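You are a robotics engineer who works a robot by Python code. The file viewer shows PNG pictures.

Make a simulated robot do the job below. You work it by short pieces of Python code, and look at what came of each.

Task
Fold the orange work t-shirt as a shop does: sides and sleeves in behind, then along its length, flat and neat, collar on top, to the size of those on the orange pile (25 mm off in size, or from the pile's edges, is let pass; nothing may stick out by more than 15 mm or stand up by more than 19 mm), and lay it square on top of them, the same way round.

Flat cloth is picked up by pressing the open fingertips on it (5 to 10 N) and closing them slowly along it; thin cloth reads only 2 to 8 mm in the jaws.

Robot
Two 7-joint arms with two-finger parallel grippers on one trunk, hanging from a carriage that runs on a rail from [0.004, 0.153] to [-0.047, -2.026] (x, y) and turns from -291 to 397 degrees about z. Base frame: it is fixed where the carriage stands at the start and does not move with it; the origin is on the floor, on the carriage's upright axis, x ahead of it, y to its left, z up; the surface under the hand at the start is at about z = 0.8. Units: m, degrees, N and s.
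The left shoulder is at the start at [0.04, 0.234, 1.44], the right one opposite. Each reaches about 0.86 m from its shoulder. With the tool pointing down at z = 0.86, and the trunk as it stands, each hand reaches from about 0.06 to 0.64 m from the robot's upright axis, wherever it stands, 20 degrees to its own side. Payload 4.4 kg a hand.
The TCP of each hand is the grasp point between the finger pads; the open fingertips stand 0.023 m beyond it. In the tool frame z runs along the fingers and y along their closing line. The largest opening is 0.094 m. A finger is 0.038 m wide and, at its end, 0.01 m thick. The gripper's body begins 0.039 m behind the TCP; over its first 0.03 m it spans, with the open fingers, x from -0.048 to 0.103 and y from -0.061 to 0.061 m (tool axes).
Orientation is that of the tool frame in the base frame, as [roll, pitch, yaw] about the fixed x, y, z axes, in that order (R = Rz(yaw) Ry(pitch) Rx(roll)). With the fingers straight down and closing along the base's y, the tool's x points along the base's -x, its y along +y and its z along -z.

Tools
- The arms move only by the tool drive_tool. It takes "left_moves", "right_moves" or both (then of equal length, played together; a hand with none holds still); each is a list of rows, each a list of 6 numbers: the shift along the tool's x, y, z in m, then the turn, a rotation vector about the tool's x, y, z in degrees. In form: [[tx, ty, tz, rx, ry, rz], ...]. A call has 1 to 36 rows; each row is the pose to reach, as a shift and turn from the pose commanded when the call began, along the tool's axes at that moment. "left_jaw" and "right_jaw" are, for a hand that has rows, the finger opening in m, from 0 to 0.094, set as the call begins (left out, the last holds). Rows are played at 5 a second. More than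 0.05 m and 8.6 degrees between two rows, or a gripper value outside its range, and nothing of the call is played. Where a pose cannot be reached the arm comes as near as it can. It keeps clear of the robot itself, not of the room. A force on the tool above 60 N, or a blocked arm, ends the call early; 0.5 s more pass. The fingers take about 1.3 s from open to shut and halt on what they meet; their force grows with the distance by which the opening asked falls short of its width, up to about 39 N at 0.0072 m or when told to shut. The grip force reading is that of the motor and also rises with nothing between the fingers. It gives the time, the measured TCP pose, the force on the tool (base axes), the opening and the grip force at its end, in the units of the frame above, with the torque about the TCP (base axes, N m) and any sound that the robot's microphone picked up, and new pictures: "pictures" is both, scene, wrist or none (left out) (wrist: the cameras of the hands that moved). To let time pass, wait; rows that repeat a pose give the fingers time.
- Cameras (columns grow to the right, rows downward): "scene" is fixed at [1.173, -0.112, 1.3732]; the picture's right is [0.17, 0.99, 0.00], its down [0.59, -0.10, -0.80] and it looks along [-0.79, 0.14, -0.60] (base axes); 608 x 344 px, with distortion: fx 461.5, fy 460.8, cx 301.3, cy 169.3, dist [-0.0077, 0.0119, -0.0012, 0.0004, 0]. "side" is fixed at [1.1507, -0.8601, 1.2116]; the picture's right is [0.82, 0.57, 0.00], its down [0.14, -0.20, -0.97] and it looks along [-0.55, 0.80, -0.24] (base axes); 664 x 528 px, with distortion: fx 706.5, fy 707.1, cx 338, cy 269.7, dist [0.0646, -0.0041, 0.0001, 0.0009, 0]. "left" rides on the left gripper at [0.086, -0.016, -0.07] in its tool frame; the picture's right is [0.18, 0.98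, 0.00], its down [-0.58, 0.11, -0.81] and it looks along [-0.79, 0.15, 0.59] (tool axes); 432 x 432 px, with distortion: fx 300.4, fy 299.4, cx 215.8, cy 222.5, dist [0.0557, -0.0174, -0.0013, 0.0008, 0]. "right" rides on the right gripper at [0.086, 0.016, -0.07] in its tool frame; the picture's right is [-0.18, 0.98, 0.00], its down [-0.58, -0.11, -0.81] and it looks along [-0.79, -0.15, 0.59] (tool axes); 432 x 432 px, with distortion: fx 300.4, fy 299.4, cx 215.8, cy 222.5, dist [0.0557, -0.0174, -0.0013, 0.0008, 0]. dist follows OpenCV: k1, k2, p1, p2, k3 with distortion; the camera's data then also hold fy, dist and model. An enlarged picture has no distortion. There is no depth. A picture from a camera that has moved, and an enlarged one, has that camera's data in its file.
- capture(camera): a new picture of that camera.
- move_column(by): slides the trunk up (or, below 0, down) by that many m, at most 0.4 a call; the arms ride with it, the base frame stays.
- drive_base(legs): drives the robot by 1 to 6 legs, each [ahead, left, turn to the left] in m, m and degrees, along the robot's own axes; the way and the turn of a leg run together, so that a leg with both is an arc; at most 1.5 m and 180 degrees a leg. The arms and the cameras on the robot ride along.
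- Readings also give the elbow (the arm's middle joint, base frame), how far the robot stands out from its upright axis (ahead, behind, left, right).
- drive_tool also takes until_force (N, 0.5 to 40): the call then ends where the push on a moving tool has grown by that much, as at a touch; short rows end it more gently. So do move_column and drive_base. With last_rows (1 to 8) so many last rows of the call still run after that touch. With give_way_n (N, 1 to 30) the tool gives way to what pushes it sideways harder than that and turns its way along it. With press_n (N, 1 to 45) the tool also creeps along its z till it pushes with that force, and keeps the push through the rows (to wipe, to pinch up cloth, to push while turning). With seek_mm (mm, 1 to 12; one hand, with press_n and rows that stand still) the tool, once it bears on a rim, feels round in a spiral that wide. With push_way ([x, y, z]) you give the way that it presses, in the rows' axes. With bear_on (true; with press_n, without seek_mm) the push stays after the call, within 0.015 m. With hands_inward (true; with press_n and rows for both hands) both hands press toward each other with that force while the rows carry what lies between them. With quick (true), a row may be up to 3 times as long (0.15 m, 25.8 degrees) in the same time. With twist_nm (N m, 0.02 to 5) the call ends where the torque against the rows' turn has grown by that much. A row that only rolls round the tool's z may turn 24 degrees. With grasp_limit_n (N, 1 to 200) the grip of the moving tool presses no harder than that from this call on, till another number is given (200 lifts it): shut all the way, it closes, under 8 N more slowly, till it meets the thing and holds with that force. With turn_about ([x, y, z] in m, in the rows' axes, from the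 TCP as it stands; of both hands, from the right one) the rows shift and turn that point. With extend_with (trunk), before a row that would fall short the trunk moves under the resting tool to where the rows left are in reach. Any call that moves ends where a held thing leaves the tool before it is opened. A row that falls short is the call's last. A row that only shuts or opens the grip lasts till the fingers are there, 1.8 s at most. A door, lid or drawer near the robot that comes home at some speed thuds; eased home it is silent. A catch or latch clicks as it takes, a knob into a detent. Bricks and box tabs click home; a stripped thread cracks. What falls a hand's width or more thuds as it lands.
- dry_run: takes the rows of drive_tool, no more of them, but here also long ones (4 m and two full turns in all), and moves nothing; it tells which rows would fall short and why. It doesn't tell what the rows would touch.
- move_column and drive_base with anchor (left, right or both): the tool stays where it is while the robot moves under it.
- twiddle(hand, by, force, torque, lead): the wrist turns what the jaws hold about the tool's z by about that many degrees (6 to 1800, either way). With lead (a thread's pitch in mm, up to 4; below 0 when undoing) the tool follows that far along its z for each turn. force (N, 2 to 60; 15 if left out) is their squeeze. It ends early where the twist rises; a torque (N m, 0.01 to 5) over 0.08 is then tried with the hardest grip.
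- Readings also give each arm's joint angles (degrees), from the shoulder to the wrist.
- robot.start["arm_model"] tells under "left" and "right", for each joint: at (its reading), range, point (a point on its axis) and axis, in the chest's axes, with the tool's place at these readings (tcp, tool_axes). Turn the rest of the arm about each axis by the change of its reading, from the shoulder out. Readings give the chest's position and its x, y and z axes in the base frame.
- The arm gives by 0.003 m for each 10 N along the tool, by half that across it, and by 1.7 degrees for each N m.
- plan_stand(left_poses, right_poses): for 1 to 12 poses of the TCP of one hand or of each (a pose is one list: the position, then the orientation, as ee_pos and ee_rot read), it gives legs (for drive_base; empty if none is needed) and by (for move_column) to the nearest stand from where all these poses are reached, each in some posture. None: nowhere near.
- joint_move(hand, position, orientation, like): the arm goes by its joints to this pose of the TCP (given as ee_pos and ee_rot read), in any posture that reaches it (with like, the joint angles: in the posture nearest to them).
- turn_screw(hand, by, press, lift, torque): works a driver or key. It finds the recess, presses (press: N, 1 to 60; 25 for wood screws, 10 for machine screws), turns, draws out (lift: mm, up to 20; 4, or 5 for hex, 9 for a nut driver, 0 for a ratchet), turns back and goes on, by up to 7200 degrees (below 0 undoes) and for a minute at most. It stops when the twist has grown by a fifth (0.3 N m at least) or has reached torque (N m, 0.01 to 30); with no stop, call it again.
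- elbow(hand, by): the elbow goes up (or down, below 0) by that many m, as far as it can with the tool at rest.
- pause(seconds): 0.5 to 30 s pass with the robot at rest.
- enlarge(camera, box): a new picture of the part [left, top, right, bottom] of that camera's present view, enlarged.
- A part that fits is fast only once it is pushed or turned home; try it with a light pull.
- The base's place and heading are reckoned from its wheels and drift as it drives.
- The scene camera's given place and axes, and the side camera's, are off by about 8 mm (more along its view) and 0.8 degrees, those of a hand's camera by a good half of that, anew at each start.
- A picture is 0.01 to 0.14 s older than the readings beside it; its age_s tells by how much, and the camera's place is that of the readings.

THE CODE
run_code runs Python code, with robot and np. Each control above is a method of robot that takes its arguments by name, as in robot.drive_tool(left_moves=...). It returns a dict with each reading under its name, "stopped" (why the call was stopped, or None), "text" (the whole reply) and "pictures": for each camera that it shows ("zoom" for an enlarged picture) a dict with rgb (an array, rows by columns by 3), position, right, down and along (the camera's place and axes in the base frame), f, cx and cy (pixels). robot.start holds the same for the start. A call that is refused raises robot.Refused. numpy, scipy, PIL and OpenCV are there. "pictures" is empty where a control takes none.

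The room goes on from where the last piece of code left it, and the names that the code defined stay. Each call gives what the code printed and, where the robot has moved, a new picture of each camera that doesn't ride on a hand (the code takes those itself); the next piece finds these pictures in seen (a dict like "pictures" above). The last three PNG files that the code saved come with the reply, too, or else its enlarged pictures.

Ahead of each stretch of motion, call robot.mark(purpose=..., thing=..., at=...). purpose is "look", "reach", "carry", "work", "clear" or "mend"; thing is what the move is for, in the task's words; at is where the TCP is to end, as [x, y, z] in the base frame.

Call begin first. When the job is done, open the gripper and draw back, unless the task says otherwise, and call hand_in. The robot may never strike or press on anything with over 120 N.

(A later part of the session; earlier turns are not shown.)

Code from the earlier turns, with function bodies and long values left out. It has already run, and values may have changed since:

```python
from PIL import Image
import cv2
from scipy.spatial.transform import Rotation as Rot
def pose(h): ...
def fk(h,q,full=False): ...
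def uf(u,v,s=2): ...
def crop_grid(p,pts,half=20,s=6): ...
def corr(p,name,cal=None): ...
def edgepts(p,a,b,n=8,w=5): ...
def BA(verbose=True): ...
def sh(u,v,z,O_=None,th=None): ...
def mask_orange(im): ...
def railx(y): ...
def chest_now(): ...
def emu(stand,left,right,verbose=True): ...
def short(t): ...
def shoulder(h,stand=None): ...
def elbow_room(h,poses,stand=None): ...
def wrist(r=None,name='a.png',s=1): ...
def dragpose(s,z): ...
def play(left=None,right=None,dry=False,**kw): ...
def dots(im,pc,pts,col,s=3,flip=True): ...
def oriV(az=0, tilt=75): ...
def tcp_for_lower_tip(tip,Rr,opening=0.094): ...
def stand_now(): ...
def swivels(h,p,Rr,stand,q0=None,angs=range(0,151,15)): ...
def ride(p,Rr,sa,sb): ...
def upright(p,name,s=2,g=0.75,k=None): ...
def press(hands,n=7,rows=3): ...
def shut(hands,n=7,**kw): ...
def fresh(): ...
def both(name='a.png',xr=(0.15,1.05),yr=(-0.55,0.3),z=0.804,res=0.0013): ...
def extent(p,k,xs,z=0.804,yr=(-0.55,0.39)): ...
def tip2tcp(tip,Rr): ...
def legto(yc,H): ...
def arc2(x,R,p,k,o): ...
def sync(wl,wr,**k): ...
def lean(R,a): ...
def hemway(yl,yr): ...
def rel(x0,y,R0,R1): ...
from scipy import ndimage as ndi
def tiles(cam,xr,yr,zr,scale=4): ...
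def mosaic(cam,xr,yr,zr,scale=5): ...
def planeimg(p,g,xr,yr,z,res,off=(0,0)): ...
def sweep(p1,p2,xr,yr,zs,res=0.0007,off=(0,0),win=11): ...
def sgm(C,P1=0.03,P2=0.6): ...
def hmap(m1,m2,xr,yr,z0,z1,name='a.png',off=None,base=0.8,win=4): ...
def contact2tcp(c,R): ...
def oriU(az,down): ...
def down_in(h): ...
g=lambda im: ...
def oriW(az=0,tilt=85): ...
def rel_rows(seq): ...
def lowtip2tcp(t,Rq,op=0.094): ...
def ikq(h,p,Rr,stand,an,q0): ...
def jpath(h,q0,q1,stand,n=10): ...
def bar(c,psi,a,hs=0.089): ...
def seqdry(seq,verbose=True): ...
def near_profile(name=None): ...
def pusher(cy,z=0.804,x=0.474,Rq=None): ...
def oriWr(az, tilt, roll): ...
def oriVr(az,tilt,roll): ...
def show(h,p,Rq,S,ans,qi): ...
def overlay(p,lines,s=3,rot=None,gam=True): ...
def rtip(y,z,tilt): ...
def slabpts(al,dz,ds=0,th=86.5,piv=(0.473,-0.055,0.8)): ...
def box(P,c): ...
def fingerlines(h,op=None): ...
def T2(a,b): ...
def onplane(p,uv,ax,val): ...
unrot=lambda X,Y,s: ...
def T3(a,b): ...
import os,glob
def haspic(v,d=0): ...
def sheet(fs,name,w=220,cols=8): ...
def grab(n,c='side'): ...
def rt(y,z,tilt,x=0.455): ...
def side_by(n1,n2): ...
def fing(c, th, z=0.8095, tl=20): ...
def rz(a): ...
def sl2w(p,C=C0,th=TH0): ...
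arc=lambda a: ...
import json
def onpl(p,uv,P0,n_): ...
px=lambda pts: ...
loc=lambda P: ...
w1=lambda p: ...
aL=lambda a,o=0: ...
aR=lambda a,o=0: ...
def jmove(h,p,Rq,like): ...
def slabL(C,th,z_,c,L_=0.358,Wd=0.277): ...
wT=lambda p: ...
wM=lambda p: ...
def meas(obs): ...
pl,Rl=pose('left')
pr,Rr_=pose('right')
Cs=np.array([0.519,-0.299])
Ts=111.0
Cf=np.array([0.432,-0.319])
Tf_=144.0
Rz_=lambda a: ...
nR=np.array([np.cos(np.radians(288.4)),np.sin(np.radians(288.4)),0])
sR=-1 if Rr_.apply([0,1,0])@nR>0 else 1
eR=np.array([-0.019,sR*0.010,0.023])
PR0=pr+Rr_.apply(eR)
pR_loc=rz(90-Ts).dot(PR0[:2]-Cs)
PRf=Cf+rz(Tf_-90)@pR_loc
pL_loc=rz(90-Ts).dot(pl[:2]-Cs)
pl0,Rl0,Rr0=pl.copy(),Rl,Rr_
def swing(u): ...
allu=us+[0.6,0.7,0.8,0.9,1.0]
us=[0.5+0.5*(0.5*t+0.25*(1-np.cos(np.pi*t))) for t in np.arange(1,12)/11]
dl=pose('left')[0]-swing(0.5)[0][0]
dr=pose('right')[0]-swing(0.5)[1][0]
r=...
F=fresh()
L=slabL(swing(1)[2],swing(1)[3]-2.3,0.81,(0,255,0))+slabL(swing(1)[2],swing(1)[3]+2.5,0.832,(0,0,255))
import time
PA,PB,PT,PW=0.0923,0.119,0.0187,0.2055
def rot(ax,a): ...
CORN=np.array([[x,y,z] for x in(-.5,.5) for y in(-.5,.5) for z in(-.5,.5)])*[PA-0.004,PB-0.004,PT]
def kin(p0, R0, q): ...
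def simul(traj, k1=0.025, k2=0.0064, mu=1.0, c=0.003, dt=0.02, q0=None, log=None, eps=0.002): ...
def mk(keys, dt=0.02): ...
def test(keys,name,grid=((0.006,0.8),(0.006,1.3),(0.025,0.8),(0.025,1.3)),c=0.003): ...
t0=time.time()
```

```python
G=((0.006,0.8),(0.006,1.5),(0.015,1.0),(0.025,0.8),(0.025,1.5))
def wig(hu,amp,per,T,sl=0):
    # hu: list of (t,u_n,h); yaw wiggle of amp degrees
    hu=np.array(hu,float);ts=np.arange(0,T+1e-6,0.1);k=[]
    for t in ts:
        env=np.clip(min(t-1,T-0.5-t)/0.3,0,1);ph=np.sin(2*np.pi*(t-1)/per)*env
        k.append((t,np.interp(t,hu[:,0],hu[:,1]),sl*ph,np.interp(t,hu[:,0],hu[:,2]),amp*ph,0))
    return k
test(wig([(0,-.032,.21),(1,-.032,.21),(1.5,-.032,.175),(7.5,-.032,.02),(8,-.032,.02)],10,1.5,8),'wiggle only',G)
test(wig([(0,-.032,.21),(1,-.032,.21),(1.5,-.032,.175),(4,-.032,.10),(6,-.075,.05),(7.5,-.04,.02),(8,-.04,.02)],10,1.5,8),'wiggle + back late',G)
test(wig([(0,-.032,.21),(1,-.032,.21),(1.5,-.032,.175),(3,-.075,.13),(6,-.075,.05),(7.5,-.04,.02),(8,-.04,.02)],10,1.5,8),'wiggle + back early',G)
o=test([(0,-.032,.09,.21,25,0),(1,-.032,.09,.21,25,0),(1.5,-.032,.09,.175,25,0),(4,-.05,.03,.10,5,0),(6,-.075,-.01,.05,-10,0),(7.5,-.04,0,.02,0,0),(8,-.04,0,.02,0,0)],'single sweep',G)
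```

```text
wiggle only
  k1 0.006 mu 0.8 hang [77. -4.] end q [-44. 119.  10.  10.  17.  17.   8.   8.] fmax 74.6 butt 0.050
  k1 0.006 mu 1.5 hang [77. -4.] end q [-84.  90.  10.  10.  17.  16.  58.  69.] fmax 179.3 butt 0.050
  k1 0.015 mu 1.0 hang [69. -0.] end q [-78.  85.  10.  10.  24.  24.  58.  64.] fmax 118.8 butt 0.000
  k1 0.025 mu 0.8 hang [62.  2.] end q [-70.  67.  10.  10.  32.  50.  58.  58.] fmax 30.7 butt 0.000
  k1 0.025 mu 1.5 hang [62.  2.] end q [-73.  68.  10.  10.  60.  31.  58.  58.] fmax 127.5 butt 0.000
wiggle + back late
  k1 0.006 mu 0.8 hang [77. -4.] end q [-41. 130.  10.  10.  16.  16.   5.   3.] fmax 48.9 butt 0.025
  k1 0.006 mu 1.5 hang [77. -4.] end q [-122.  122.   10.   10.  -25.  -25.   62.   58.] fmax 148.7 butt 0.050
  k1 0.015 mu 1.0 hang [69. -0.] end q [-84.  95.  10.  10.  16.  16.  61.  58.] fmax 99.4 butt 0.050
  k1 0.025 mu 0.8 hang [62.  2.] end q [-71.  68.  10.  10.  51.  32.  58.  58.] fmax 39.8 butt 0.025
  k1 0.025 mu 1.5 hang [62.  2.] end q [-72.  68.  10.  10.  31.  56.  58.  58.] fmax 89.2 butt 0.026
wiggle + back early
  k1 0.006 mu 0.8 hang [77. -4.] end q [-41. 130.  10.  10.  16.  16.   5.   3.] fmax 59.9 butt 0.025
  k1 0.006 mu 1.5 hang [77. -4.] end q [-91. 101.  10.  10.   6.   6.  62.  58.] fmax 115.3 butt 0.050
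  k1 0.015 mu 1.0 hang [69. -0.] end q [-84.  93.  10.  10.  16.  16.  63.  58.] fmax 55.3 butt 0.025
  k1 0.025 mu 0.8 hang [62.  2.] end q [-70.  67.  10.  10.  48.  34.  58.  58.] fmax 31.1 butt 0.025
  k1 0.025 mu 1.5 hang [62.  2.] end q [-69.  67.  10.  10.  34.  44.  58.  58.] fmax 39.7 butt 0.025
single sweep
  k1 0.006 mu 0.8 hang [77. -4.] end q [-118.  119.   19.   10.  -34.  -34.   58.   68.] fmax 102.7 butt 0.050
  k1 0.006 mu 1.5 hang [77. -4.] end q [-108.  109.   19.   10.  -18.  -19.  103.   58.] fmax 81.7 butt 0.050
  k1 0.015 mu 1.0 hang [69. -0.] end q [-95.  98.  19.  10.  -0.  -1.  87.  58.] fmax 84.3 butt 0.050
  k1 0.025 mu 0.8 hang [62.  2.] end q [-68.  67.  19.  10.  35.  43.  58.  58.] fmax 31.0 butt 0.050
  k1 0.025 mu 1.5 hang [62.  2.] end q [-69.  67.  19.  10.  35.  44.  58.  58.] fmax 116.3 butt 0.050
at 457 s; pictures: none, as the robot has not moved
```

```python
np.set_printoptions(linewidth=200,suppress=True)
def hist(keys,step=20,**k):
    o,f,bt=simul(mk(keys),**k)
    for i in range(40,len(o),step): print('t%.1f u%.3f s%.3f h%.3f'%(i*.02,o[i,0],o[i,1],o[i,2]-PT/2),o[i,3:11].round(0),'N%.1f'%o[i,-1])
    print('butt',bt)
    return o
o=hist([(0,-.03,0,.21,0,0),(1,-.03,0,.21,0,0),(5,-.03,0,.02,0,0),(5.5,-.03,0,.02,0,0)],k1=0.015,mu=0.0)
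o=hist(wig([(0,-.032,.21),(1,-.032,.21),(1.5,-.032,.175),(4,-.032,.10),(6,-.075,.05),(7.5,-.04,.02),(8,-.04,.02)],10,1.5,8),k1=0.015,mu=1.0)
```

```text
t0.8 u-0.030 s0.000 h0.210 [69.  0. 58. 58. 31. 31. 26. 26.] N0.0
t1.2 u-0.030 s0.000 h0.200 [69. -2. 58. 58. 32. 32. 31. 31.] N0.0
t1.6 u-0.030 s0.000 h0.181 [68.  4. 58. 58. 33. 33. 28. 28.] N0.2
t2.0 u-0.030 s0.000 h0.162 [62. 28. 58. 58. 36. 36. 12. 12.] N1.1
t2.4 u-0.030 s0.000 h0.143 [42. 45. 58. 58. 45. 45.  4.  4.] N0.8
t2.8 u-0.030 s0.000 h0.124 [45. -3. 58. 58. 50. 50.  0.  0.] N1.6
t3.2 u-0.030 s0.000 h0.105 [ 48. -23.  58.  58.  33.  33.   0.   0.] N0.6
t3.6 u-0.030 s0.000 h0.086 [ 45. -31.  50.  50.  18.  18.   0.   0.] N0.7
t4.0 u-0.030 s0.000 h0.068 [ 41. -37.  36.  36.   7.   7.   0.   0.] N0.8
t4.4 u-0.030 s0.000 h0.048 [ 32. -32.  25.  25.   1.   1.   0.   0.] N0.9
t4.8 u-0.030 s0.000 h0.030 [ 19. -19.  15.  15.   1.   1.  -0.  -0.] N1.0
t5.2 u-0.030 s0.000 h0.020 [ 13. -13.  10.  10.   0.   0.  -0.  -0.] N1.0
butt 0
t0.8 u-0.032 s0.000 h0.210 [69.  0. 58. 58. 31. 31. 26. 26.] N0.0
t1.2 u-0.032 s0.000 h0.196 [69. -1. 57. 58. 32. 31. 31. 31.] N0.0
t1.6 u-0.032 s0.000 h0.172 [64. 17. 59. 58. 34. 36. 26. 26.] N0.3
t2.0 u-0.032 s0.000 h0.160 [59. 38. 58. 58. 37. 37.  1. 17.] N1.0
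t2.4 u-0.032 s0.000 h0.148 [46. 54. 57. 58. 44. 44. -4. -1.] N0.9
t2.8 u-0.032 s0.000 h0.136 [ 36.  59.  58.  58.  51.  50.   4. -14.] N1.0
t3.2 u-0.032 s0.000 h0.124 [28. 64. 58. 58. 55. 53. -4. -7.] N1.1
t3.6 u-0.032 s0.000 h0.112 [18. 66. 58. 58. 64. 52.  2. 10.] N26.8
t4.0 u-0.033 s0.000 h0.100 [ 8. 59. 58. 58. 50. 65. -3. 13.] N27.7
t4.4 u-0.041 s0.000 h0.090 [-5. 47. 55. 57. 55. 75. 29. 38.] N73.6
t4.8 u-0.049 s0.000 h0.080 [-9. 58. 47. 45. 56. 55. 22. 22.] N48.4
t5.2 u-0.058 s0.000 h0.070 [-26.  55.  38.  38.  58.  45.  44.  44.] N29.1
t5.6 u-0.066 s0.000 h0.060 [-47.  67.  32.  32.  49.  60.  54.  54.] N4.4
t6.0 u-0.073 s0.000 h0.050 [-56.  76.  26.  37.  48.  67.  58.  55.] N2.8
t6.4 u-0.066 s0.000 h0.042 [-59.  73.  21.  21.  45.  47.  69.  57.] N1.3
t6.8 u-0.056 s0.000 h0.034 [-68.  79.  17.  17.  37.  43.  71.  59.] N1.3
t7.2 u-0.047 s0.000 h0.026 [-77.  88.  13.  15.  33.  33.  58.  65.] N1.2
t7.6 u-0.040 s0.000 h0.020 [-84.  95.  10.  10.  23.  22.  60.  58.] N1.3
butt 0.05
at 457 s; pictures: none, as the robot has not moved
```

```python
oth=[f for f in sorted(glob.glob('pics/4[0-6]*.png')) if 'scene' not in f and 'side' not in f and (402<=int(os.path.basename(f)[:3])<=441 or int(os.path.basename(f)[:3]) in(459,461))]
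T_=[]
for f in oth:
    a=g(np.array(Image.open(f).convert('RGB').resize((330,330)))).copy();cv2.putText(a,os.path.basename(f),(3,14),0,0.5,(255,0,0),2);T_.append(a)
while len(T_)%6:T_.append(np.zeros_like(T_[0]))
Image.fromarray(np.vstack([np.hstack(T_[i:i+6]) for i in range(0,len(T_),6)])).save('c.png')
for f in oth:
    if 'left' in f: print(f,json.load(open(f[:-3]+'json'))['position'])
```

```text
pics/403_left.png [0.9891, -0.1293, 1.2785]
pics/407_left.png [1.0379, -0.125, 1.0043]
pics/410_left.png [0.9686, -0.1166, 0.9776]
pics/417_left.png [1.0398, -0.1545, 0.9872]
pics/419_left.png [0.989, -0.1553, 0.9812]
pics/434_left.png [0.9575, 0.0159, 0.9312]
pics/437_left.png [0.9572, 0.0151, 0.8557]
pics/441_left.png [1.0252, -0.0076, 0.8546]
at 457 s; pictures: c.png
```

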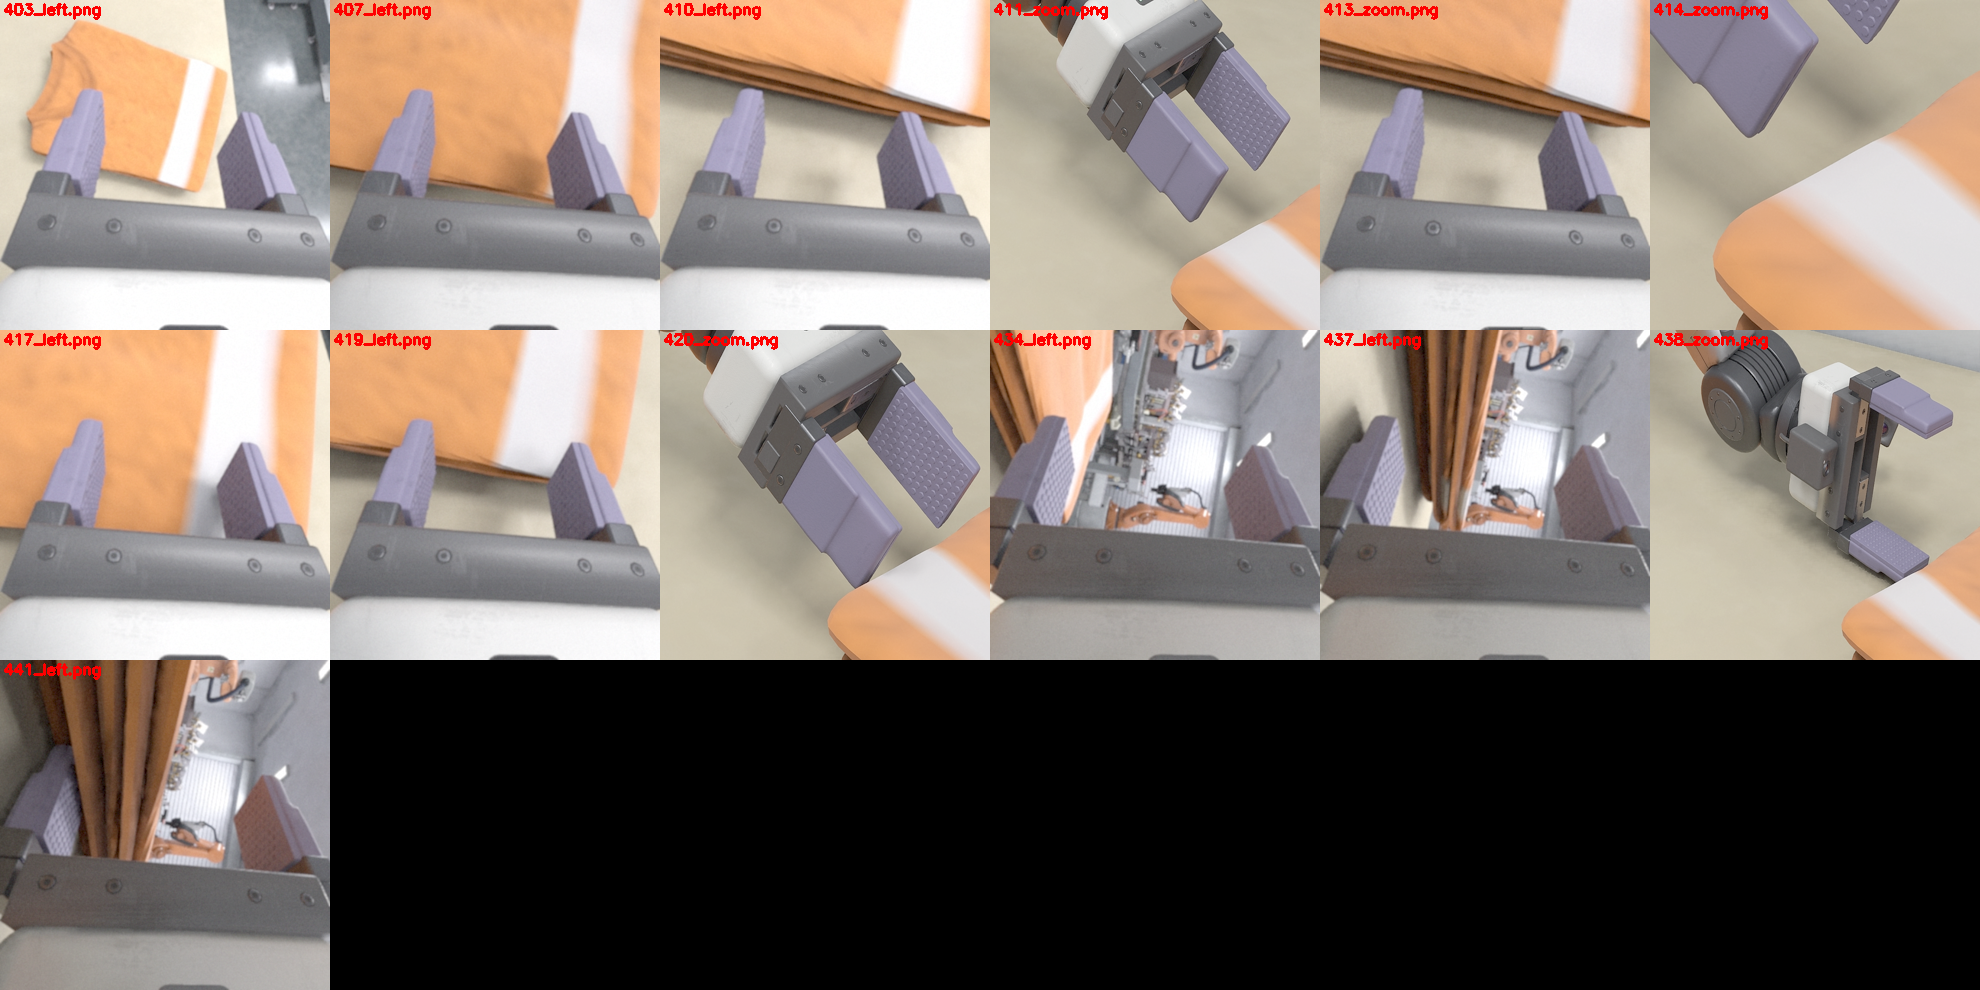

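```python
print(os.cpu_count())
try:
    import numba;print('numba',numba.__version__)
except Exception as e: print(e)
import shutil;print(shutil.which('gcc'),shutil.which('cc'))
OB=np.array([1.093,-0.122]);AB=-19.;SH=np.array([0.238,-0.06,1.0]);DEP=0.04
def reach_u(s,h,yaw,R_=0.692):
    # largest u of the near-face middle for this side shift, height and yaw (B frame)
    S=np.r_[rz(-AB)@(SH[:2]-OB),SH[2]];d=0.185-DEP
    ws=s-d*np.sin(np.radians(yaw));wz=0.8187+h+0.022
    return S[0]+np.sqrt(R_**2-(ws-S[1])**2-(wz-S[2])**2)+d*np.cos(np.radians(yaw))
for s in(-0.15,-0.08,0,0.08,0.15): print(s,[round(reach_u(s,0.12,y),3) for y in(-45,-30,-15,0,15,30,45,60)],round(reach_u(s,0.02,0),3))
```

```text
2
No module named 'numba'
None None
-0.15 [np.float64(-0.057), np.float64(-0.027), np.float64(-0.006), np.float64(0.004), np.float64(0.002), np.float64(-0.012), np.float64(-0.036), np.float64(-0.067)] -0.009
-0.08 [np.float64(-0.079), np.float64(-0.046), np.float64(-0.021), np.float64(-0.007), np.float64(-0.005), np.float64(-0.015), np.float64(-0.036), np.float64(-0.065)] -0.02
0 [np.float64(-0.115), np.float64(-0.077), np.float64(-0.047), np.float64(-0.029), np.float64(-0.022), np.float64(-0.028), np.float64(-0.045), np.float64(-0.072)] -0.042
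0.08 [np.float64(-0.164), np.float64(-0.121), np.float64(-0.086), np.float64(-0.061), np.float64(-0.049), np.float64(-0.051), np.float64(-0.064), np.float64(-0.088)] -0.076
0.15 [np.float64(-0.222), np.float64(-0.172), np.float64(-0.13), np.float64(-0.1), np.float64(-0.083), np.float64(-0.079), np.float64(-0.089), np.float64(-0.11)] -0.115
at 457 s; pictures: none, as the robot has not moved
```

```python
MASK=np.zeros((9,8))
for i in range(3):
    for k in range(3):
        MASK[3*i+k,:i]=1
        if k: MASK[3*i+k,2+2*i+k-1]=1
xs_=np.linspace(-.5,.5,7);ys_=np.linspace(-.5,.5,9)
LP=np.array([[x,y,-.5] for x in xs_ for y in ys_ if abs(x)==.5 or abs(y)==.5]+[[x,y,.5] for x in(-.5,.5) for y in(-.5,.5)])*[PA-0.003,PB-0.003,PT]
BID=np.repeat(np.arange(1,9),len(LP))
def kin2(p0,R0,q):
    C=np.empty((9,3));RR=np.empty((9,3,3));H=np.empty((8,3));A=np.empty((8,3));o=p0;R=R0
    for i in range(3):
        if i: H[i-1]=o;A[i-1]=R[:,1];R=R@rot(1,q[i-1])
        c=o+R[:,0]*(PA/2);C[3*i]=c;RR[3*i]=R
        for k,s in((1,-1),(2,1)):
            j=1+2*i+k;h=c+R[:,1]*(s*PB/2);R2=R@rot(0,-s*q[j]);C[3*i+k]=h+R2[:,1]*(s*PB/2);RR[3*i+k]=R2;H[j]=h;A[j]=-s*R[:,0]
        o=o+R[:,0]*PA
    return C,(C[1:,None]+LP@RR[1:].transpose(0,2,1)).reshape(-1,3),H,A
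def jac(P,b,H,A):
    d=P[:,None]-H;m=MASK[b]
    return np.stack([(A[:,1]*d[...,2]-A[:,2]*d[...,1])*m,(A[:,2]*d[...,0]-A[:,0]*d[...,2])*m,(A[:,0]*d[...,1]-A[:,1]*d[...,0])*m],1)
def sim2(traj,k1=0.015,k2=0.0064,mu=0.8,c=0.003,dt=0.025,eps=0.003,lim=2.5,fr=0.,plane=False):
    K=np.array([k1,k1]+[k2]*6);q=np.array([1.2,0.,1,1,.5,.5,.5,.5]).clip(0,lim);v=np.zeros(8);m=1.3*PW/9.81;kc=400.
    Cp,Pp,_,_=kin2(*traj[0],q);Vp=np.zeros((9,3));out=[];butt=0;Nall=np.zeros(len(Pp));side=np.zeros(len(Pp),bool)
    for it,(p0,R0) in enumerate(traj):
        C,P,H,A_=kin2(p0,R0,q);Jc=jac(C,np.arange(9),H,A_);Jf=Jc.reshape(-1,8)
        over=np.sign(q)*np.maximum(abs(q)-lim,0)
        A0=m*Jf.T@Jf/dt+np.diag(c+dt*K+1e-4+(over!=0)*dt*1.0);b0=Jf.T@(m*(Vp-(C-Cp)/dt)/dt+[0,0,-PW]).ravel()-K*q-1.0*over
        ins=np.minimum(np.minimum(P[:,0],0.277-P[:,0]),0.179-abs(P[:,1])) if not plane else np.ones(len(P));onB=ins>0
        side=onB&(P[:,2]<-0.007)&(side|(Pp[:,2]<-0.007))
        if side.any(): butt=max(butt,ins[side].max())
        gap=P[:,2]-np.where(onB&~side,0,-PT);near=gap<0.006;gap=np.maximum(gap[near],-0.0015);Jx=jac(P[near],BID[near],H,A_);Vx=(P-Pp)[near]/dt;N=Nall[near];Jz=Jx[:,2];Jt=Jx[:,:2].reshape(-1,8);Vt=Vx[:,:2].ravel()
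        for k in range(14):
            pen=-(gap+dt*(Jz@v));act=(pen>0)*1.
            if k: N=0.5*N+0.5*kc*pen*act
            vt=(Vt+Jt@v).reshape(-1,2);D=np.repeat(mu*N/np.maximum(np.hypot(vt[:,0],vt[:,1]),eps),2)
            A=A0+kc*dt*(Jz.T*act)@Jz+(Jt.T*D)@Jt
            if fr: A=A+np.diag(fr/np.maximum(abs(v),0.02))
            vn=np.linalg.solve(A,b0-kc*Jz.T@(act*gap)-Jt.T@(D*Vt));d=abs(vn-v).max();v=vn
            if d<4e-3 and k>2:break
        Nall[:]=0;Nall[near]=N;q=q+dt*v;Cn,Pp,_,_=kin2(p0,R0,q);Vp=(Cn-Cp)/dt;Cp=Cn
        out.append(np.r_[p0,np.degrees(q),N.sum(),butt])
        if q[0]<-0.3: break
    return np.array(out)
def mk2(keys,dt=0.025,sm=5):
    # keys: (t,back from the reach limit,s,h,yaw,pitch_up)
    k=np.array(keys,float);k[:,1]=[reach_u(s,h,y)-b for _,b,s,h,y,_ in k];k=np.vstack([[k[0,0]-0.6,*k[0,1:]],k,[k[-1,0]+0.4,*k[-1,1:]]])
    ts=np.arange(k[0,0],k[-1,0],dt);V=np.stack([np.interp(ts,k[:,0],k[:,i]) for i in range(1,6)],1);V=ndi.gaussian_filter1d(V,sm,axis=0,mode='nearest')
    return [(np.array([u,s,h+PT/2]),rot(2,np.radians(y))@rot(1,-np.radians(p))) for u,s,h,y,p in V]
GG=[dict(k1=0.015,mu=0.5),dict(k1=0.015,mu=0.8),dict(k1=0.015,mu=1.1),dict(k1=0.007,mu=0.8),dict(k1=0.028,mu=1.0),dict(k1=0.004,k2=0.002,lim=1.05,fr=0.002,mu=0.9)]
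def test2(keys,name,G=GG):
    T_=mk2(keys);print(name)
    for kw in G:
        o=sim2(T_,**kw);print('  ',kw,'hang',o[22,[3,4,5,9]].round(0),'end',o[-1,3:11].round(0),'h%.3f'%(o[-1,2]-PT/2),'Nmax %.1f butt %.3f'%(o[:,-2].max(),o[-1,-1]))
def hist2(keys,step=12,**k):
    o=sim2(mk2(keys),**k)
    for i in range(22,len(o),step): print('t%.1f u%.3f s%.3f h%.3f'%(i*.025-.6,o[i,0],o[i,1],o[i,2]-PT/2),o[i,3:11].round(0),'N%.1f b%.3f'%(o[i,-2],o[i,-1]))
t0=time.time()
K1=[(0,0,.06,.205,35,0),(0.5,0,.06,.185,35,0),(2.5,0.01,-.04,.13,35,0),(4,0.02,-.11,.10,35,0),(5.5,0.02,-.06,.06,0,0),(7,0,0,.02,0,0)]
test2(K1,'ccw sweep')
K2=[(0,0,-.10,.205,-10,0),(0.5,0,-.10,.185,-10,0),(2.5,0.08,-.10,.125,-10,0),(4,0.0,0.0,.11,20,0),(5.5,0.04,-.08,.06,10,0),(7,0,0,.02,0,0)]
test2(K2,'back then across')
print(time.time()-t0)
hist2(K1)
```

```text
ccw sweep
   {'k1': 0.015, 'mu': 0.5} hang [69. -3. 58. 34.] end [-17. 107.  40.  33.  43.  30. -10.  33.] h0.054 Nmax 1.8 butt 0.052
   {'k1': 0.015, 'mu': 0.8} hang [69. -3. 58. 34.] end [-17.  64.  52.  52.  63.  46. 130.  32.] h0.077 Nmax 3.0 butt 0.137
   {'k1': 0.015, 'mu': 1.1} hang [69. -3. 58. 34.] end [-18.  65.  54.  51.  64.  46. 132.  32.] h0.077 Nmax 3.7 butt 0.137
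   {'k1': 0.007, 'mu': 0.8} hang [76. -8. 58. 32.] end [-17.  66.  50.  54.  63.  48. 125.  34.] h0.080 Nmax 2.8 butt 0.130
   {'k1': 0.028, 'mu': 1.0} hang [61.  2. 58. 37.] end [-17.  50.  50.  47.  66.  42. 132.  32.] h0.072 Nmax 4.4 butt 0.138
   {'k1': 0.004, 'k2': 0.002, 'lim': 1.05, 'fr': 0.002, 'mu': 0.9} hang [61.  2. 60. 42.] end [-17.  62.  58.  57.  62.  50.  64.  36.] h0.081 Nmax 4.9 butt 0.103
back then across
   {'k1': 0.015, 'mu': 0.5} hang [69. -3. 58. 34.] end [ 13. -13.  10.  10.   0.   0.  -0.  -0.] h0.020 Nmax 4.2 butt 0.005
   {'k1': 0.015, 'mu': 0.8} hang [69. -3. 58. 34.] end [-18.  89.  41.  27.  85.  44.   3.   7.] h0.053 Nmax 11.6 butt 0.109
   {'k1': 0.015, 'mu': 1.1} hang [69. -3. 58. 34.] end [-18.  61.  64.  47.  69.  51.  41. 103.] h0.082 Nmax 7.7 butt 0.129
   {'k1': 0.007, 'mu': 0.8} hang [76. -8. 58. 32.] end [-17. 109.  39.  28.  82.  68. -12.   7.] h0.053 Nmax 16.0 butt 0.134
   {'k1': 0.028, 'mu': 1.0} hang [61.  2. 58. 37.] end [-17.  39.  60.  22.  83.  84.  52.  21.] h0.043 Nmax 25.0 butt 0.138
   {'k1': 0.004, 'k2': 0.002, 'lim': 1.05, 'fr': 0.002, 'mu': 0.9} hang [61.  2. 60. 42.] end [-18.  57.  60.  50.  62.  55.  56.  51.] h0.087 Nmax 7.2 butt 0.112
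1.5199530124664307
t-0.0 u-0.048 s0.060 h0.204 [69. -3. 58. 58. 32. 32. 34. 34.] N0.0 b0.000
t0.3 u-0.047 s0.060 h0.195 [68. -3. 58. 58. 33. 33. 35. 35.] N0.0 b0.000
t0.6 u-0.046 s0.056 h0.184 [61.  7. 58. 58. 35. 34. 38. 36.] N0.3 b0.000
t0.9 u-0.045 s0.042 h0.175 [50. 18. 58. 58. 41. 41. 45. 34.] N0.5 b0.000
t1.1 u-0.043 s0.027 h0.167 [39. 27. 58. 58. 48. 48. 53. 35.] N0.6 b0.000
t1.5 u-0.041 s0.012 h0.159 [29. 35. 58. 58. 52. 52. 60. 36.] N0.7 b0.000
t1.8 u-0.040 s-0.003 h0.151 [21. 40. 58. 58. 55. 55. 67. 38.] N0.8 b0.000
t2.1 u-0.038 s-0.017 h0.142 [15. 44. 58. 58. 57. 57. 74. 40.] N0.9 b0.118
t2.4 u-0.036 s-0.032 h0.134 [12. 43. 58. 58. 57. 57. 80. 42.] N1.0 b0.132
t2.6 u-0.036 s-0.047 h0.127 [ 8. 44. 58. 58. 58. 58. 86. 42.] N1.0 b0.132
t3.0 u-0.037 s-0.061 h0.121 [ 3. 46. 58. 58. 58. 58. 92. 43.] N1.0 b0.132
t3.2 u-0.038 s-0.075 h0.115 [-1. 46. 58. 58. 58. 58. 97. 42.] N1.1 b0.132
t3.6 u-0.039 s-0.089 h0.109 [ -3.  46.  58.  58.  58.  58. 102.  41.] N1.1 b0.132
t3.9 u-0.040 s-0.102 h0.103 [ -6.  45.  58.  58.  58.  58. 108.  41.] N1.1 b0.132
t4.2 u-0.041 s-0.104 h0.096 [ -8.  47.  57.  58.  58.  58. 115.  37.] N1.1 b0.132
t4.5 u-0.040 s-0.095 h0.088 [-10.  54.  54.  58.  59.  53. 122.  33.] N2.7 b0.135
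t4.8 u-0.039 s-0.085 h0.080 [-16.  62.  50.  54.  62.  48. 129.  32.] N2.5 b0.137
at 457 s; pictures: none, as the robot has not moved
```

```python
def K3(b1=0.13,h1=0.115,h2=0.115,b2=0.045,h3=0.055,p=0,s=0,h0=0.19):
    return [(0,0,s,.215,0,p),(0.5,0,s,h0,0,p),(2.5,b1,s,h1,0,p),(4.5,0,s,h2,0,p),(6,b2,s,h3,0,p),(7.5,0.0,s,.02,0,0)]
test2(K3(),'base');hist2(K3(),10)
test2(K3(0.16,0.105,0.11),'more back')
test2(K3(0.11,0.12,0.12),'less back')
```

```text
base
   {'k1': 0.015, 'mu': 0.5} hang [69. -3. 58. 34.] end [-17. 124.  27.  27.  29.  29.   1.   1.] h0.052 Nmax 2.0 butt 0.000
   {'k1': 0.015, 'mu': 0.8} hang [69. -3. 58. 34.] end [-17. 114.  34.  34.  30.  30.   1.   1.] h0.054 Nmax 3.9 butt 0.028
   {'k1': 0.015, 'mu': 1.1} hang [69. -3. 58. 34.] end [-17.  91.  43.  43.  45.  45.  18.  18.] h0.059 Nmax 10.6 butt 0.048
   {'k1': 0.007, 'mu': 0.8} hang [76. -8. 58. 32.] end [-17. 126.  33.  33.  29.  29.   0.   0.] h0.052 Nmax 3.8 butt 0.028
   {'k1': 0.028, 'mu': 1.0} hang [61.  2. 58. 37.] end [-18.  78.  43.  43.  53.  53.  32.  32.] h0.063 Nmax 11.1 butt 0.059
   {'k1': 0.004, 'k2': 0.002, 'lim': 1.05, 'fr': 0.002, 'mu': 0.9} hang [61.  2. 60. 42.] end [-17.  78.  37.  37.  52.  52.  42.  42.] h0.051 Nmax 14.0 butt 0.092
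t-0.0 u-0.030 s0.000 h0.214 [69. -3. 58. 58. 32. 32. 34. 34.] N0.0 b0.000
t0.2 u-0.029 s0.000 h0.205 [68. -3. 58. 58. 33. 33. 35. 35.] N0.0 b0.000
t0.5 u-0.030 s0.000 h0.193 [68. -3. 58. 58. 33. 33. 36. 36.] N0.0 b0.000
t0.7 u-0.041 s0.000 h0.183 [58.  8. 58. 58. 35. 35. 36. 36.] N0.4 b0.000
t1.0 u-0.058 s0.000 h0.173 [49. 16. 58. 58. 41. 41. 35. 35.] N0.5 b0.000
t1.2 u-0.074 s0.000 h0.164 [41. 21. 58. 58. 47. 47. 35. 35.] N0.6 b0.000
t1.5 u-0.090 s0.000 h0.154 [34. 23. 58. 58. 51. 51. 34. 34.] N0.7 b0.000
t1.7 u-0.107 s0.000 h0.145 [28. 24. 58. 58. 54. 54. 34. 34.] N0.8 b0.000
t2.0 u-0.123 s0.000 h0.136 [23. 23. 58. 58. 55. 55. 33. 33.] N0.9 b0.000
t2.2 u-0.139 s0.000 h0.126 [19. 20. 58. 58. 56. 56. 32. 32.] N0.9 b0.000
t2.5 u-0.152 s0.000 h0.118 [17. 16. 58. 58. 57. 57. 31. 31.] N0.9 b0.000
t2.7 u-0.146 s0.000 h0.115 [23. 17. 58. 58. 57. 57. 16. 16.] N0.9 b0.000
t3.0 u-0.130 s0.000 h0.115 [25. 36. 58. 58. 57. 57.  2.  2.] N1.1 b0.000
t3.2 u-0.113 s0.000 h0.115 [22. 52. 58. 58. 52. 52.  1.  1.] N1.6 b0.006
t3.4 u-0.097 s0.000 h0.115 [21. 63. 58. 58. 52. 52.  2.  2.] N1.1 b0.006
t3.7 u-0.081 s0.000 h0.115 [21. 72. 58. 58. 52. 52.  2.  2.] N1.2 b0.006
t3.9 u-0.065 s0.000 h0.115 [22. 81. 58. 58. 51. 51.  1.  1.] N1.3 b0.006
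t4.2 u-0.048 s0.000 h0.115 [24. 89. 58. 58. 50. 50.  1.  1.] N1.4 b0.006
t4.5 u-0.035 s0.000 h0.114 [27. 94. 58. 58. 48. 48.  1.  1.] N1.8 b0.006
t4.7 u-0.036 s0.000 h0.107 [ 22. 100.  58.  58.  45.  45.   0.   0.] N1.8 b0.006
t5.0 u-0.044 s0.000 h0.097 [ 15. 104.  58.  58.  42.  42.   1.   1.] N1.4 b0.006
t5.2 u-0.053 s0.000 h0.087 [  7. 108.  54.  54.  42.  42.   1.   1.] N3.7 b0.006
t5.5 u-0.062 s0.000 h0.077 [ -1. 110.  48.  48.  43.  43.   1.   1.] N2.9 b0.006
t5.7 u-0.070 s0.000 h0.067 [ -8. 111.  44.  44.  38.  38.   1.   1.] N2.4 b0.028
t6.0 u-0.077 s0.000 h0.057 [-15. 112.  37.  37.  33.  33.   1.   1.] N2.2 b0.028
more back
   {'k1': 0.015, 'mu': 0.5} hang [69. -3. 58. 34.] end [ 13. -13.  10.  10.   0.   0.  -0.  -0.] h0.020 Nmax 12.9 butt 0.067
   {'k1': 0.015, 'mu': 0.8} hang [69. -3. 58. 34.] end [ 114. -156.   10.   10.  -26.  -26.  -42.  -42.] h0.020 Nmax 53.9 butt 0.075
   {'k1': 0.015, 'mu': 1.1} hang [69. -3. 58. 34.] end [-17.  92.  42.  42.  46.  46.  17.  17.] h0.060 Nmax 11.2 butt 0.048
   {'k1': 0.007, 'mu': 0.8} hang [76. -8. 58. 32.] end [ 146. -166.   10.   10.   -1.   -1.  -28.  -28.] h0.020 Nmax 32.9 butt 0.038
   {'k1': 0.028, 'mu': 1.0} hang [61.  2. 58. 37.] end [ 116. -157.   10.   10.  -27.  -27.  -38.  -38.] h0.020 Nmax 56.9 butt 0.074
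   {'k1': 0.004, 'k2': 0.002, 'lim': 1.05, 'fr': 0.002, 'mu': 0.9} hang [61.  2. 60. 42.] end [-18.  74.  40.  40.  55.  55.  42.  42.] h0.054 Nmax 11.8 butt 0.082
less back
   {'k1': 0.015, 'mu': 0.5} hang [69. -3. 58. 34.] end [-17. 124.  26.  26.  28.  28.   2.   2.] h0.050 Nmax 2.0 butt 0.000
   {'k1': 0.015, 'mu': 0.8} hang [69. -3. 58. 34.] end [-18.  92.  38.  38.  34.  34.   9.   9.] h0.056 Nmax 4.1 butt 0.030
   {'k1': 0.015, 'mu': 1.1} hang [69. -3. 58. 34.] end [-18.  91.  44.  44.  44.  44.  18.  18.] h0.059 Nmax 9.9 butt 0.047
   {'k1': 0.007, 'mu': 0.8} hang [76. -8. 58. 32.] end [-18. 107.  36.  36.  31.  31.   1.   1.] h0.054 Nmax 3.8 butt 0.030
   {'k1': 0.028, 'mu': 1.0} hang [61.  2. 58. 37.] end [-18.  76.  43.  43.  54.  54.  33.  33.] h0.061 Nmax 11.4 butt 0.060
   {'k1': 0.004, 'k2': 0.002, 'lim': 1.05, 'fr': 0.002, 'mu': 0.9} hang [61.  2. 60. 42.] end [-18.  79.  41.  41.  50.  50.  42.  42.] h0.050 Nmax 15.9 butt 0.092
at 457 s; pictures: none, as the robot has not moved
```

```python
def K4(Rr=0.205,h1=0.11,h2=0.115,b2=0.045,h3=0.055,p=0,s=0,h0=0.19):
    k=[(0,0,s,.215,0,p),(0.5,0,s,h0,0,p)]
    hs=h0-(h0-h1)*np.array([0.08,0.25,0.55,1.0])
    for i,h in enumerate(hs): k.append((0.5+0.6*(i+1),np.sqrt(Rr**2-(h+0.009)**2),s,h,0,p))
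    return k+[(5,0,s,h2,0,p),(6.5,b2,s,h3,0,p),(7.7,0.0,s,.02,0,0)]
for Rr in(0.2,0.215,0.23):
    test2(K4(Rr),'R %.3f'%Rr)
hist2(K4(0.215),10)
```

```text
R 0.200
   {'k1': 0.015, 'mu': 0.5} hang [69. -3. 58. 34.] end [ 13. 155.  10.  10.   0.   0.   9.   9.] h0.020 Nmax 4.5 butt 0.053
   {'k1': 0.015, 'mu': 0.8} hang [69. -3. 58. 34.] end [ 13. 155.  10.  10.   0.   0.   9.   9.] h0.020 Nmax 6.0 butt 0.058
   {'k1': 0.015, 'mu': 1.1} hang [69. -3. 58. 34.] end [-17.  95.  41.  41.  42.  42.  10.  10.] h0.056 Nmax 8.0 butt 0.044
   {'k1': 0.007, 'mu': 0.8} hang [76. -8. 58. 32.] end [ 155. -167.   10.   10.   -2.   -2.   -5.   -5.] h0.020 Nmax 21.0 butt 0.029
   {'k1': 0.028, 'mu': 1.0} hang [61.  2. 58. 37.] end [ 127. -161.   10.   10.  -33.  -33.  -33.  -33.] h0.020 Nmax 55.2 butt 0.063
   {'k1': 0.004, 'k2': 0.002, 'lim': 1.05, 'fr': 0.002, 'mu': 0.9} hang [61.  2. 60. 42.] end [-17.  80.  38.  38.  51.  51.  42.  42.] h0.051 Nmax 14.3 butt 0.092
R 0.215
   {'k1': 0.015, 'mu': 0.5} hang [69. -3. 58. 34.] end [ 13. 155.  10.  10.   0.   0.   0.   0.] h0.020 Nmax 4.4 butt 0.053
   {'k1': 0.015, 'mu': 0.8} hang [69. -3. 58. 34.] end [ 53. 150.  10.  10.  33.  33.  29.  29.] h0.020 Nmax 61.2 butt 0.112
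   {'k1': 0.015, 'mu': 1.1} hang [69. -3. 58. 34.] end [ 65. 140.  10.  10.  51.  51.  29.  29.] h0.020 Nmax 66.2 butt 0.098
   {'k1': 0.007, 'mu': 0.8} hang [76. -8. 58. 32.] end [ 66. 144.  10.  10.  46.  46.  35.  35.] h0.020 Nmax 62.9 butt 0.099
   {'k1': 0.028, 'mu': 1.0} hang [61.  2. 58. 37.] end [-17. 141.  19.  19.  18.  18.   5.   5.] h0.033 Nmax 6.2 butt 0.083
   {'k1': 0.004, 'k2': 0.002, 'lim': 1.05, 'fr': 0.002, 'mu': 0.9} hang [61.  2. 60. 42.] end [ 63. -96.  10.  10.  58.  58. -64. -64.] h0.020 Nmax 61.9 butt 0.121
R 0.230
   {'k1': 0.015, 'mu': 0.5} hang [69. -3. 58. 34.] end [ 24. 155.  10.  10.  -9.  -9.   9.   9.] h0.020 Nmax 15.1 butt 0.129
   {'k1': 0.015, 'mu': 0.8} hang [69. -3. 58. 34.] end [ 59. 148.  10.  10.  38.  38.  32.  32.] h0.020 Nmax 61.9 butt 0.105
   {'k1': 0.015, 'mu': 1.1} hang [69. -3. 58. 34.] end [ 60. 145.  10.  10.  48.  48.  30.  30.] h0.020 Nmax 66.4 butt 0.104
   {'k1': 0.007, 'mu': 0.8} hang [76. -8. 58. 32.] end [ 67. 143.  10.  10.  32.  32.  36.  36.] h0.020 Nmax 62.9 butt 0.097
   {'k1': 0.028, 'mu': 1.0} hang [61.  2. 58. 37.] end [ 48. 151.  10.  10.  44.  44.  25.  25.] h0.020 Nmax 61.9 butt 0.118
   {'k1': 0.004, 'k2': 0.002, 'lim': 1.05, 'fr': 0.002, 'mu': 0.9} hang [61.  2. 60. 42.] end [ 64. -96.  10.  10.  58.  58. -64. -64.] h0.020 Nmax 61.9 butt 0.121
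t-0.0 u-0.030 s0.000 h0.214 [69. -3. 58. 58. 32. 32. 34. 34.] N0.0 b0.000
t0.2 u-0.029 s0.000 h0.205 [68. -3. 58. 58. 33. 33. 35. 35.] N0.0 b0.000
t0.5 u-0.033 s0.000 h0.194 [67. -4. 58. 58. 33. 33. 36. 36.] N0.0 b0.000
t0.7 u-0.060 s0.000 h0.188 [60. -4. 58. 58. 34. 34. 35. 35.] N0.1 b0.000
t1.0 u-0.099 s0.000 h0.185 [63. -5. 58. 58. 37. 37. 30. 30.] N0.1 b0.000
t1.2 u-0.125 s0.000 h0.181 [70. -0. 58. 58. 38. 38. 28. 28.] N0.0 b0.000
t1.5 u-0.137 s0.000 h0.176 [72. -0. 58. 58. 35. 35. 32. 32.] N0.0 b0.000
t1.7 u-0.147 s0.000 h0.169 [64. -2. 58. 58. 34. 34. 33. 33.] N0.2 b0.000
t2.0 u-0.159 s0.000 h0.160 [55.  9. 58. 58. 38. 38. 33. 33.] N0.4 b0.000
t2.2 u-0.172 s0.000 h0.150 [46. 16. 58. 58. 44. 44. 32. 32.] N0.6 b0.000
t2.5 u-0.185 s0.000 h0.137 [38. 23. 58. 58. 49. 49. 32. 32.] N0.7 b0.000
t2.7 u-0.197 s0.000 h0.122 [29. 30. 58. 58. 52. 52. 32. 32.] N0.9 b0.000
t3.0 u-0.200 s0.000 h0.112 [21. 39. 58. 58. 56. 56. 31. 31.] N1.1 b0.000
t3.2 u-0.183 s0.000 h0.111 [18. 55. 58. 58. 57. 57. 30. 30.] N1.1 b0.000
t3.4 u-0.161 s0.000 h0.111 [18. 66. 58. 58. 57. 57. 30. 30.] N1.1 b0.000
t3.7 u-0.140 s0.000 h0.112 [20. 78. 58. 58. 56. 56. 27. 27.] N2.5 b0.000
t3.9 u-0.119 s0.000 h0.113 [22. 89. 58. 58. 50. 50. 17. 17.] N2.3 b0.000
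t4.2 u-0.097 s0.000 h0.113 [27. 96. 58. 58. 47. 47.  1.  1.] N1.6 b0.000
t4.5 u-0.076 s0.000 h0.114 [ 34. 100.  58.  58.  45.  45.   0.   0.] N3.0 b0.000
t4.7 u-0.055 s0.000 h0.114 [ 44. 101.  58.  58.  44.  44.   0.   0.] N2.1 b0.000
t5.0 u-0.037 s0.000 h0.114 [ 52. 100.  58.  58.  44.  44.   0.   0.] N1.9 b0.000
t5.2 u-0.036 s0.000 h0.107 [ 53. 105.  58.  58.  43.  43.   0.   0.] N3.0 b0.041
t5.5 u-0.044 s0.000 h0.097 [ 48. 113.  58.  58.  43.  43.   0.   0.] N2.7 b0.049
t5.7 u-0.053 s0.000 h0.087 [ 44. 121.  54.  54.  43.  43.   0.   0.] N7.4 b0.057
t6.0 u-0.062 s0.000 h0.077 [ 40. 128.  48.  48.  42.  42.   0.   0.] N7.5 b0.070
t6.2 u-0.070 s0.000 h0.067 [ 35. 136.  44.  44.  41.  41.   0.   0.] N9.8 b0.070
t6.5 u-0.077 s0.000 h0.057 [ 32. 142.  37.  37.  40.  40.   0.   0.] N12.4 b0.073
t6.7 u-0.074 s0.000 h0.049 [ 34. 147.  31.  31.  39.  39.   1.   1.] N19.2 b0.080
t7.0 u-0.066 s0.000 h0.042 [ 38. 149.  25.  25.  37.  37.   7.   7.] N20.8 b0.096
t7.2 u-0.058 s0.000 h0.035 [ 43. 146.  18.  18.  36.  36.  14.  14.] N43.2 b0.107
t7.5 u-0.050 s0.000 h0.027 [ 48. 148.  14.  14.  34.  34.  22.  22.] N55.5 b0.110
t7.7 u-0.044 s0.000 h0.021 [ 52. 149.  11.  11.  33.  33.  27.  27.] N60.9 b0.111
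t8.0 u-0.042 s0.000 h0.020 [ 53. 149.  10.  10.  33.  33.  29.  29.] N57.4 b0.112
at 457 s; pictures: none, as the robot has not moved
```

```python
def K5(b1=0.20,h1=0.11,h2=0.115,b2=0.045,h3=0.055,p=0,s=0,h0=0.185,bm=0.12,hm=0.125):
    return [(0,0,s,.215,0,p),(0.5,0,s,h0,0,p),(2,bm,s,hm,0,p),(3,b1,s,h1,0,p),(3.3,b1,s,h1,0,p),(5.5,0,s,h2,0,p),(7,b2,s,h3,0,p),(8.2,0.0,s,.02,0,0)]
for b1,h1 in((0.18,0.11),(0.20,0.10),(0.22,0.09)):
    test2(K5(b1,h1),'b1 %.2f'%b1)
hist2(K5(0.20,0.10),10)
```

```text
b1 0.18
   {'k1': 0.015, 'mu': 0.5} hang [69. -3. 58. 34.] end [ 13. -13.  10.  10.   0.   0.  -0.  -0.] h0.020 Nmax 2.7 butt 0.027
   {'k1': 0.015, 'mu': 0.8} hang [69. -3. 58. 34.] end [ 155. -167.   10.   10.   -0.   -0.   -5.   -5.] h0.020 Nmax 16.8 butt 0.028
   {'k1': 0.015, 'mu': 1.1} hang [69. -3. 58. 34.] end [ 160. -167.   10.   10.  -11.  -11.   -3.   -3.] h0.020 Nmax 14.3 butt 0.035
   {'k1': 0.007, 'mu': 0.8} hang [76. -8. 58. 32.] end [ 155. -167.   10.   10.   -0.   -0.   -5.   -5.] h0.020 Nmax 8.4 butt 0.014
   {'k1': 0.028, 'mu': 1.0} hang [61.  2. 58. 37.] end [ 159. -167.   10.   10.   -4.   -4.   -3.   -3.] h0.020 Nmax 11.8 butt 0.034
   {'k1': 0.004, 'k2': 0.002, 'lim': 1.05, 'fr': 0.002, 'mu': 0.9} hang [61.  2. 60. 42.] end [ 63. -96.  10.  10.  58.  58. -64. -64.] h0.020 Nmax 62.1 butt 0.121
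b1 0.20
   {'k1': 0.015, 'mu': 0.5} hang [69. -3. 58. 34.] end [ 13. -13.  10.  10.   0.   0.  -0.  -0.] h0.020 Nmax 2.7 butt 0.027
   {'k1': 0.015, 'mu': 0.8} hang [69. -3. 58. 34.] end [ 121. -160.   10.   10.  -28.  -28.  -39.  -39.] h0.020 Nmax 53.7 butt 0.067
   {'k1': 0.015, 'mu': 1.1} hang [69. -3. 58. 34.] end [ 146. -166.   10.   10.  -35.  -35.  -25.  -25.] h0.020 Nmax 36.6 butt 0.042
   {'k1': 0.007, 'mu': 0.8} hang [76. -8. 58. 32.] end [ 159. -167.   10.   10.   -4.   -4.   -3.   -3.] h0.020 Nmax 11.6 butt 0.000
   {'k1': 0.028, 'mu': 1.0} hang [61.  2. 58. 37.] end [ 152. -166.   10.   10.  -17.  -17.  -12.  -12.] h0.020 Nmax 26.2 butt 0.035
   {'k1': 0.004, 'k2': 0.002, 'lim': 1.05, 'fr': 0.002, 'mu': 0.9} hang [61.  2. 60. 42.] end [ 64. -96.  10.  10.  58.  58. -64. -64.] h0.020 Nmax 61.4 butt 0.121
b1 0.22
   {'k1': 0.015, 'mu': 0.5} hang [69. -3. 58. 34.] end [ 13. -13.  10.  10.   0.   0.  -0.  -0.] h0.020 Nmax 15.5 butt 0.060
   {'k1': 0.015, 'mu': 0.8} hang [69. -3. 58. 34.] end [ 72. 135.  10.  10.  22.  22.  36.  36.] h0.020 Nmax 61.2 butt 0.089
   {'k1': 0.015, 'mu': 1.1} hang [69. -3. 58. 34.] end [ 55. 148.  10.  10.  47.  47.  29.  29.] h0.020 Nmax 65.1 butt 0.110
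   {'k1': 0.007, 'mu': 0.8} hang [76. -8. 58. 32.] end [ 155. -167.   10.   10.   -1.   -1.   -5.   -5.] h0.020 Nmax 18.4 butt 0.032
   {'k1': 0.028, 'mu': 1.0} hang [61.  2. 58. 37.] end [ 67. 139.  10.  10.  45.  45.  31.  31.] h0.020 Nmax 66.0 butt 0.096
   {'k1': 0.004, 'k2': 0.002, 'lim': 1.05, 'fr': 0.002, 'mu': 0.9} hang [61.  2. 60. 42.] end [ 63. -96.  10.  10.  56.  56. -63. -63.] h0.020 Nmax 61.2 butt 0.121
t-0.0 u-0.030 s0.000 h0.213 [69. -3. 58. 58. 32. 32. 34. 34.] N0.0 b0.000
t0.2 u-0.029 s0.000 h0.203 [68. -3. 58. 58. 32. 32. 35. 35.] N0.0 b0.000
t0.5 u-0.031 s0.000 h0.189 [66. -0. 58. 58. 33. 33. 36. 36.] N0.3 b0.000
t0.7 u-0.044 s0.000 h0.177 [55. 13. 58. 58. 37. 37. 35. 35.] N0.4 b0.000
t1.0 u-0.064 s0.000 h0.167 [45. 19. 58. 58. 43. 43. 35. 35.] N0.6 b0.000
t1.2 u-0.084 s0.000 h0.157 [37. 22. 58. 58. 49. 49. 34. 34.] N0.7 b0.000
t1.5 u-0.104 s0.000 h0.147 [29. 23. 58. 58. 53. 53. 34. 34.] N0.8 b0.000
t1.7 u-0.124 s0.000 h0.137 [24. 21. 58. 58. 55. 55. 33. 33.] N0.8 b0.000
t2.0 u-0.144 s0.000 h0.127 [21. 14. 58. 58. 56. 56. 32. 32.] N0.8 b0.000
t2.2 u-0.165 s0.000 h0.120 [30. -6. 58. 58. 55. 55. 24. 24.] N0.4 b0.000
t2.5 u-0.185 s0.000 h0.114 [ 50. -20.  58.  58.  53.  53.   0.   0.] N0.3 b0.000
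t2.7 u-0.206 s0.000 h0.108 [ 45. -17.  58.  58.  50.  50.   0.   0.] N0.2 b0.000
t3.0 u-0.224 s0.000 h0.102 [ 42. -15.  58.  58.  50.  50.   0.   0.] N1.4 b0.000
t3.2 u-0.229 s0.000 h0.100 [ 40. -12.  58.  58.  49.  49.   0.   0.] N2.0 b0.000
t3.4 u-0.216 s0.000 h0.101 [ 45. -22.  58.  58.  49.  49.   0.   0.] N2.0 b0.000
t3.7 u-0.194 s0.000 h0.103 [ 61. -46.  58.  58.  47.  47.  -0.  -0.] N12.4 b0.000
t3.9 u-0.171 s0.000 h0.104 [ 78. -68.  58.  58.  40.  40.  -0.  -0.] N0.7 b0.000
t4.2 u-0.148 s0.000 h0.106 [ 86. -77.  58.  58.  30.  30.   0.   0.] N0.7 b0.000
t4.5 u-0.125 s0.000 h0.108 [ 87. -77.  58.  58.  20.  20.   0.   0.] N0.7 b0.000
t4.7 u-0.102 s0.000 h0.110 [ 92. -80.  58.  58.  13.  13.  -0.  -0.] N0.8 b0.000
t5.0 u-0.079 s0.000 h0.111 [102. -88.  58.  58.   3.   3.  -0.  -0.] N0.8 b0.000
t5.2 u-0.056 s0.000 h0.113 [114. -95.  58.  58. -11. -11.  -0.  -0.] N0.9 b0.000
t5.5 u-0.037 s0.000 h0.113 [124. -99.  58.  58. -27. -27.  -0.  -0.] N1.0 b0.000
t5.7 u-0.036 s0.000 h0.107 [ 126. -105.   58.   58.  -36.  -36.   -0.   -0.] N2.4 b0.000
t6.0 u-0.044 s0.000 h0.097 [ 122. -110.   58.   58.  -36.  -36.   -0.   -0.] N2.0 b0.030
t6.2 u-0.053 s0.000 h0.087 [ 113. -111.   54.   54.  -30.  -30.   -0.   -0.] N4.5 b0.030
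t6.5 u-0.062 s0.000 h0.077 [ 108. -126.   48.   48.  -30.  -30.  -12.  -12.] N14.0 b0.037
t6.7 u-0.070 s0.000 h0.067 [ 102. -134.   44.   44.  -29.  -29.  -19.  -19.] N12.6 b0.037
t7.0 u-0.077 s0.000 h0.057 [  98. -140.   37.   37.  -29.  -29.  -19.  -19.] N31.9 b0.037
t7.2 u-0.074 s0.000 h0.049 [ 100. -146.   31.   31.  -29.  -29.  -21.  -21.] N38.7 b0.038
t7.5 u-0.066 s0.000 h0.042 [ 105. -149.   25.   25.  -29.  -29.  -24.  -24.] N45.3 b0.043
t7.7 u-0.058 s0.000 h0.035 [ 110. -154.   18.   18.  -29.  -29.  -26.  -26.] N42.4 b0.043
t8.0 u-0.050 s0.000 h0.027 [ 115. -157.   14.   14.  -29.  -29.  -30.  -30.] N42.8 b0.055
t8.2 u-0.044 s0.000 h0.021 [ 120. -160.   11.   11.  -28.  -28.  -33.  -33.] N48.5 b0.055
t8.5 u-0.042 s0.000 h0.020 [ 121. -160.   10.   10.  -28.  -28.  -38.  -38.] N53.3 b0.067
at 457 s; pictures: none, as the robot has not moved
```

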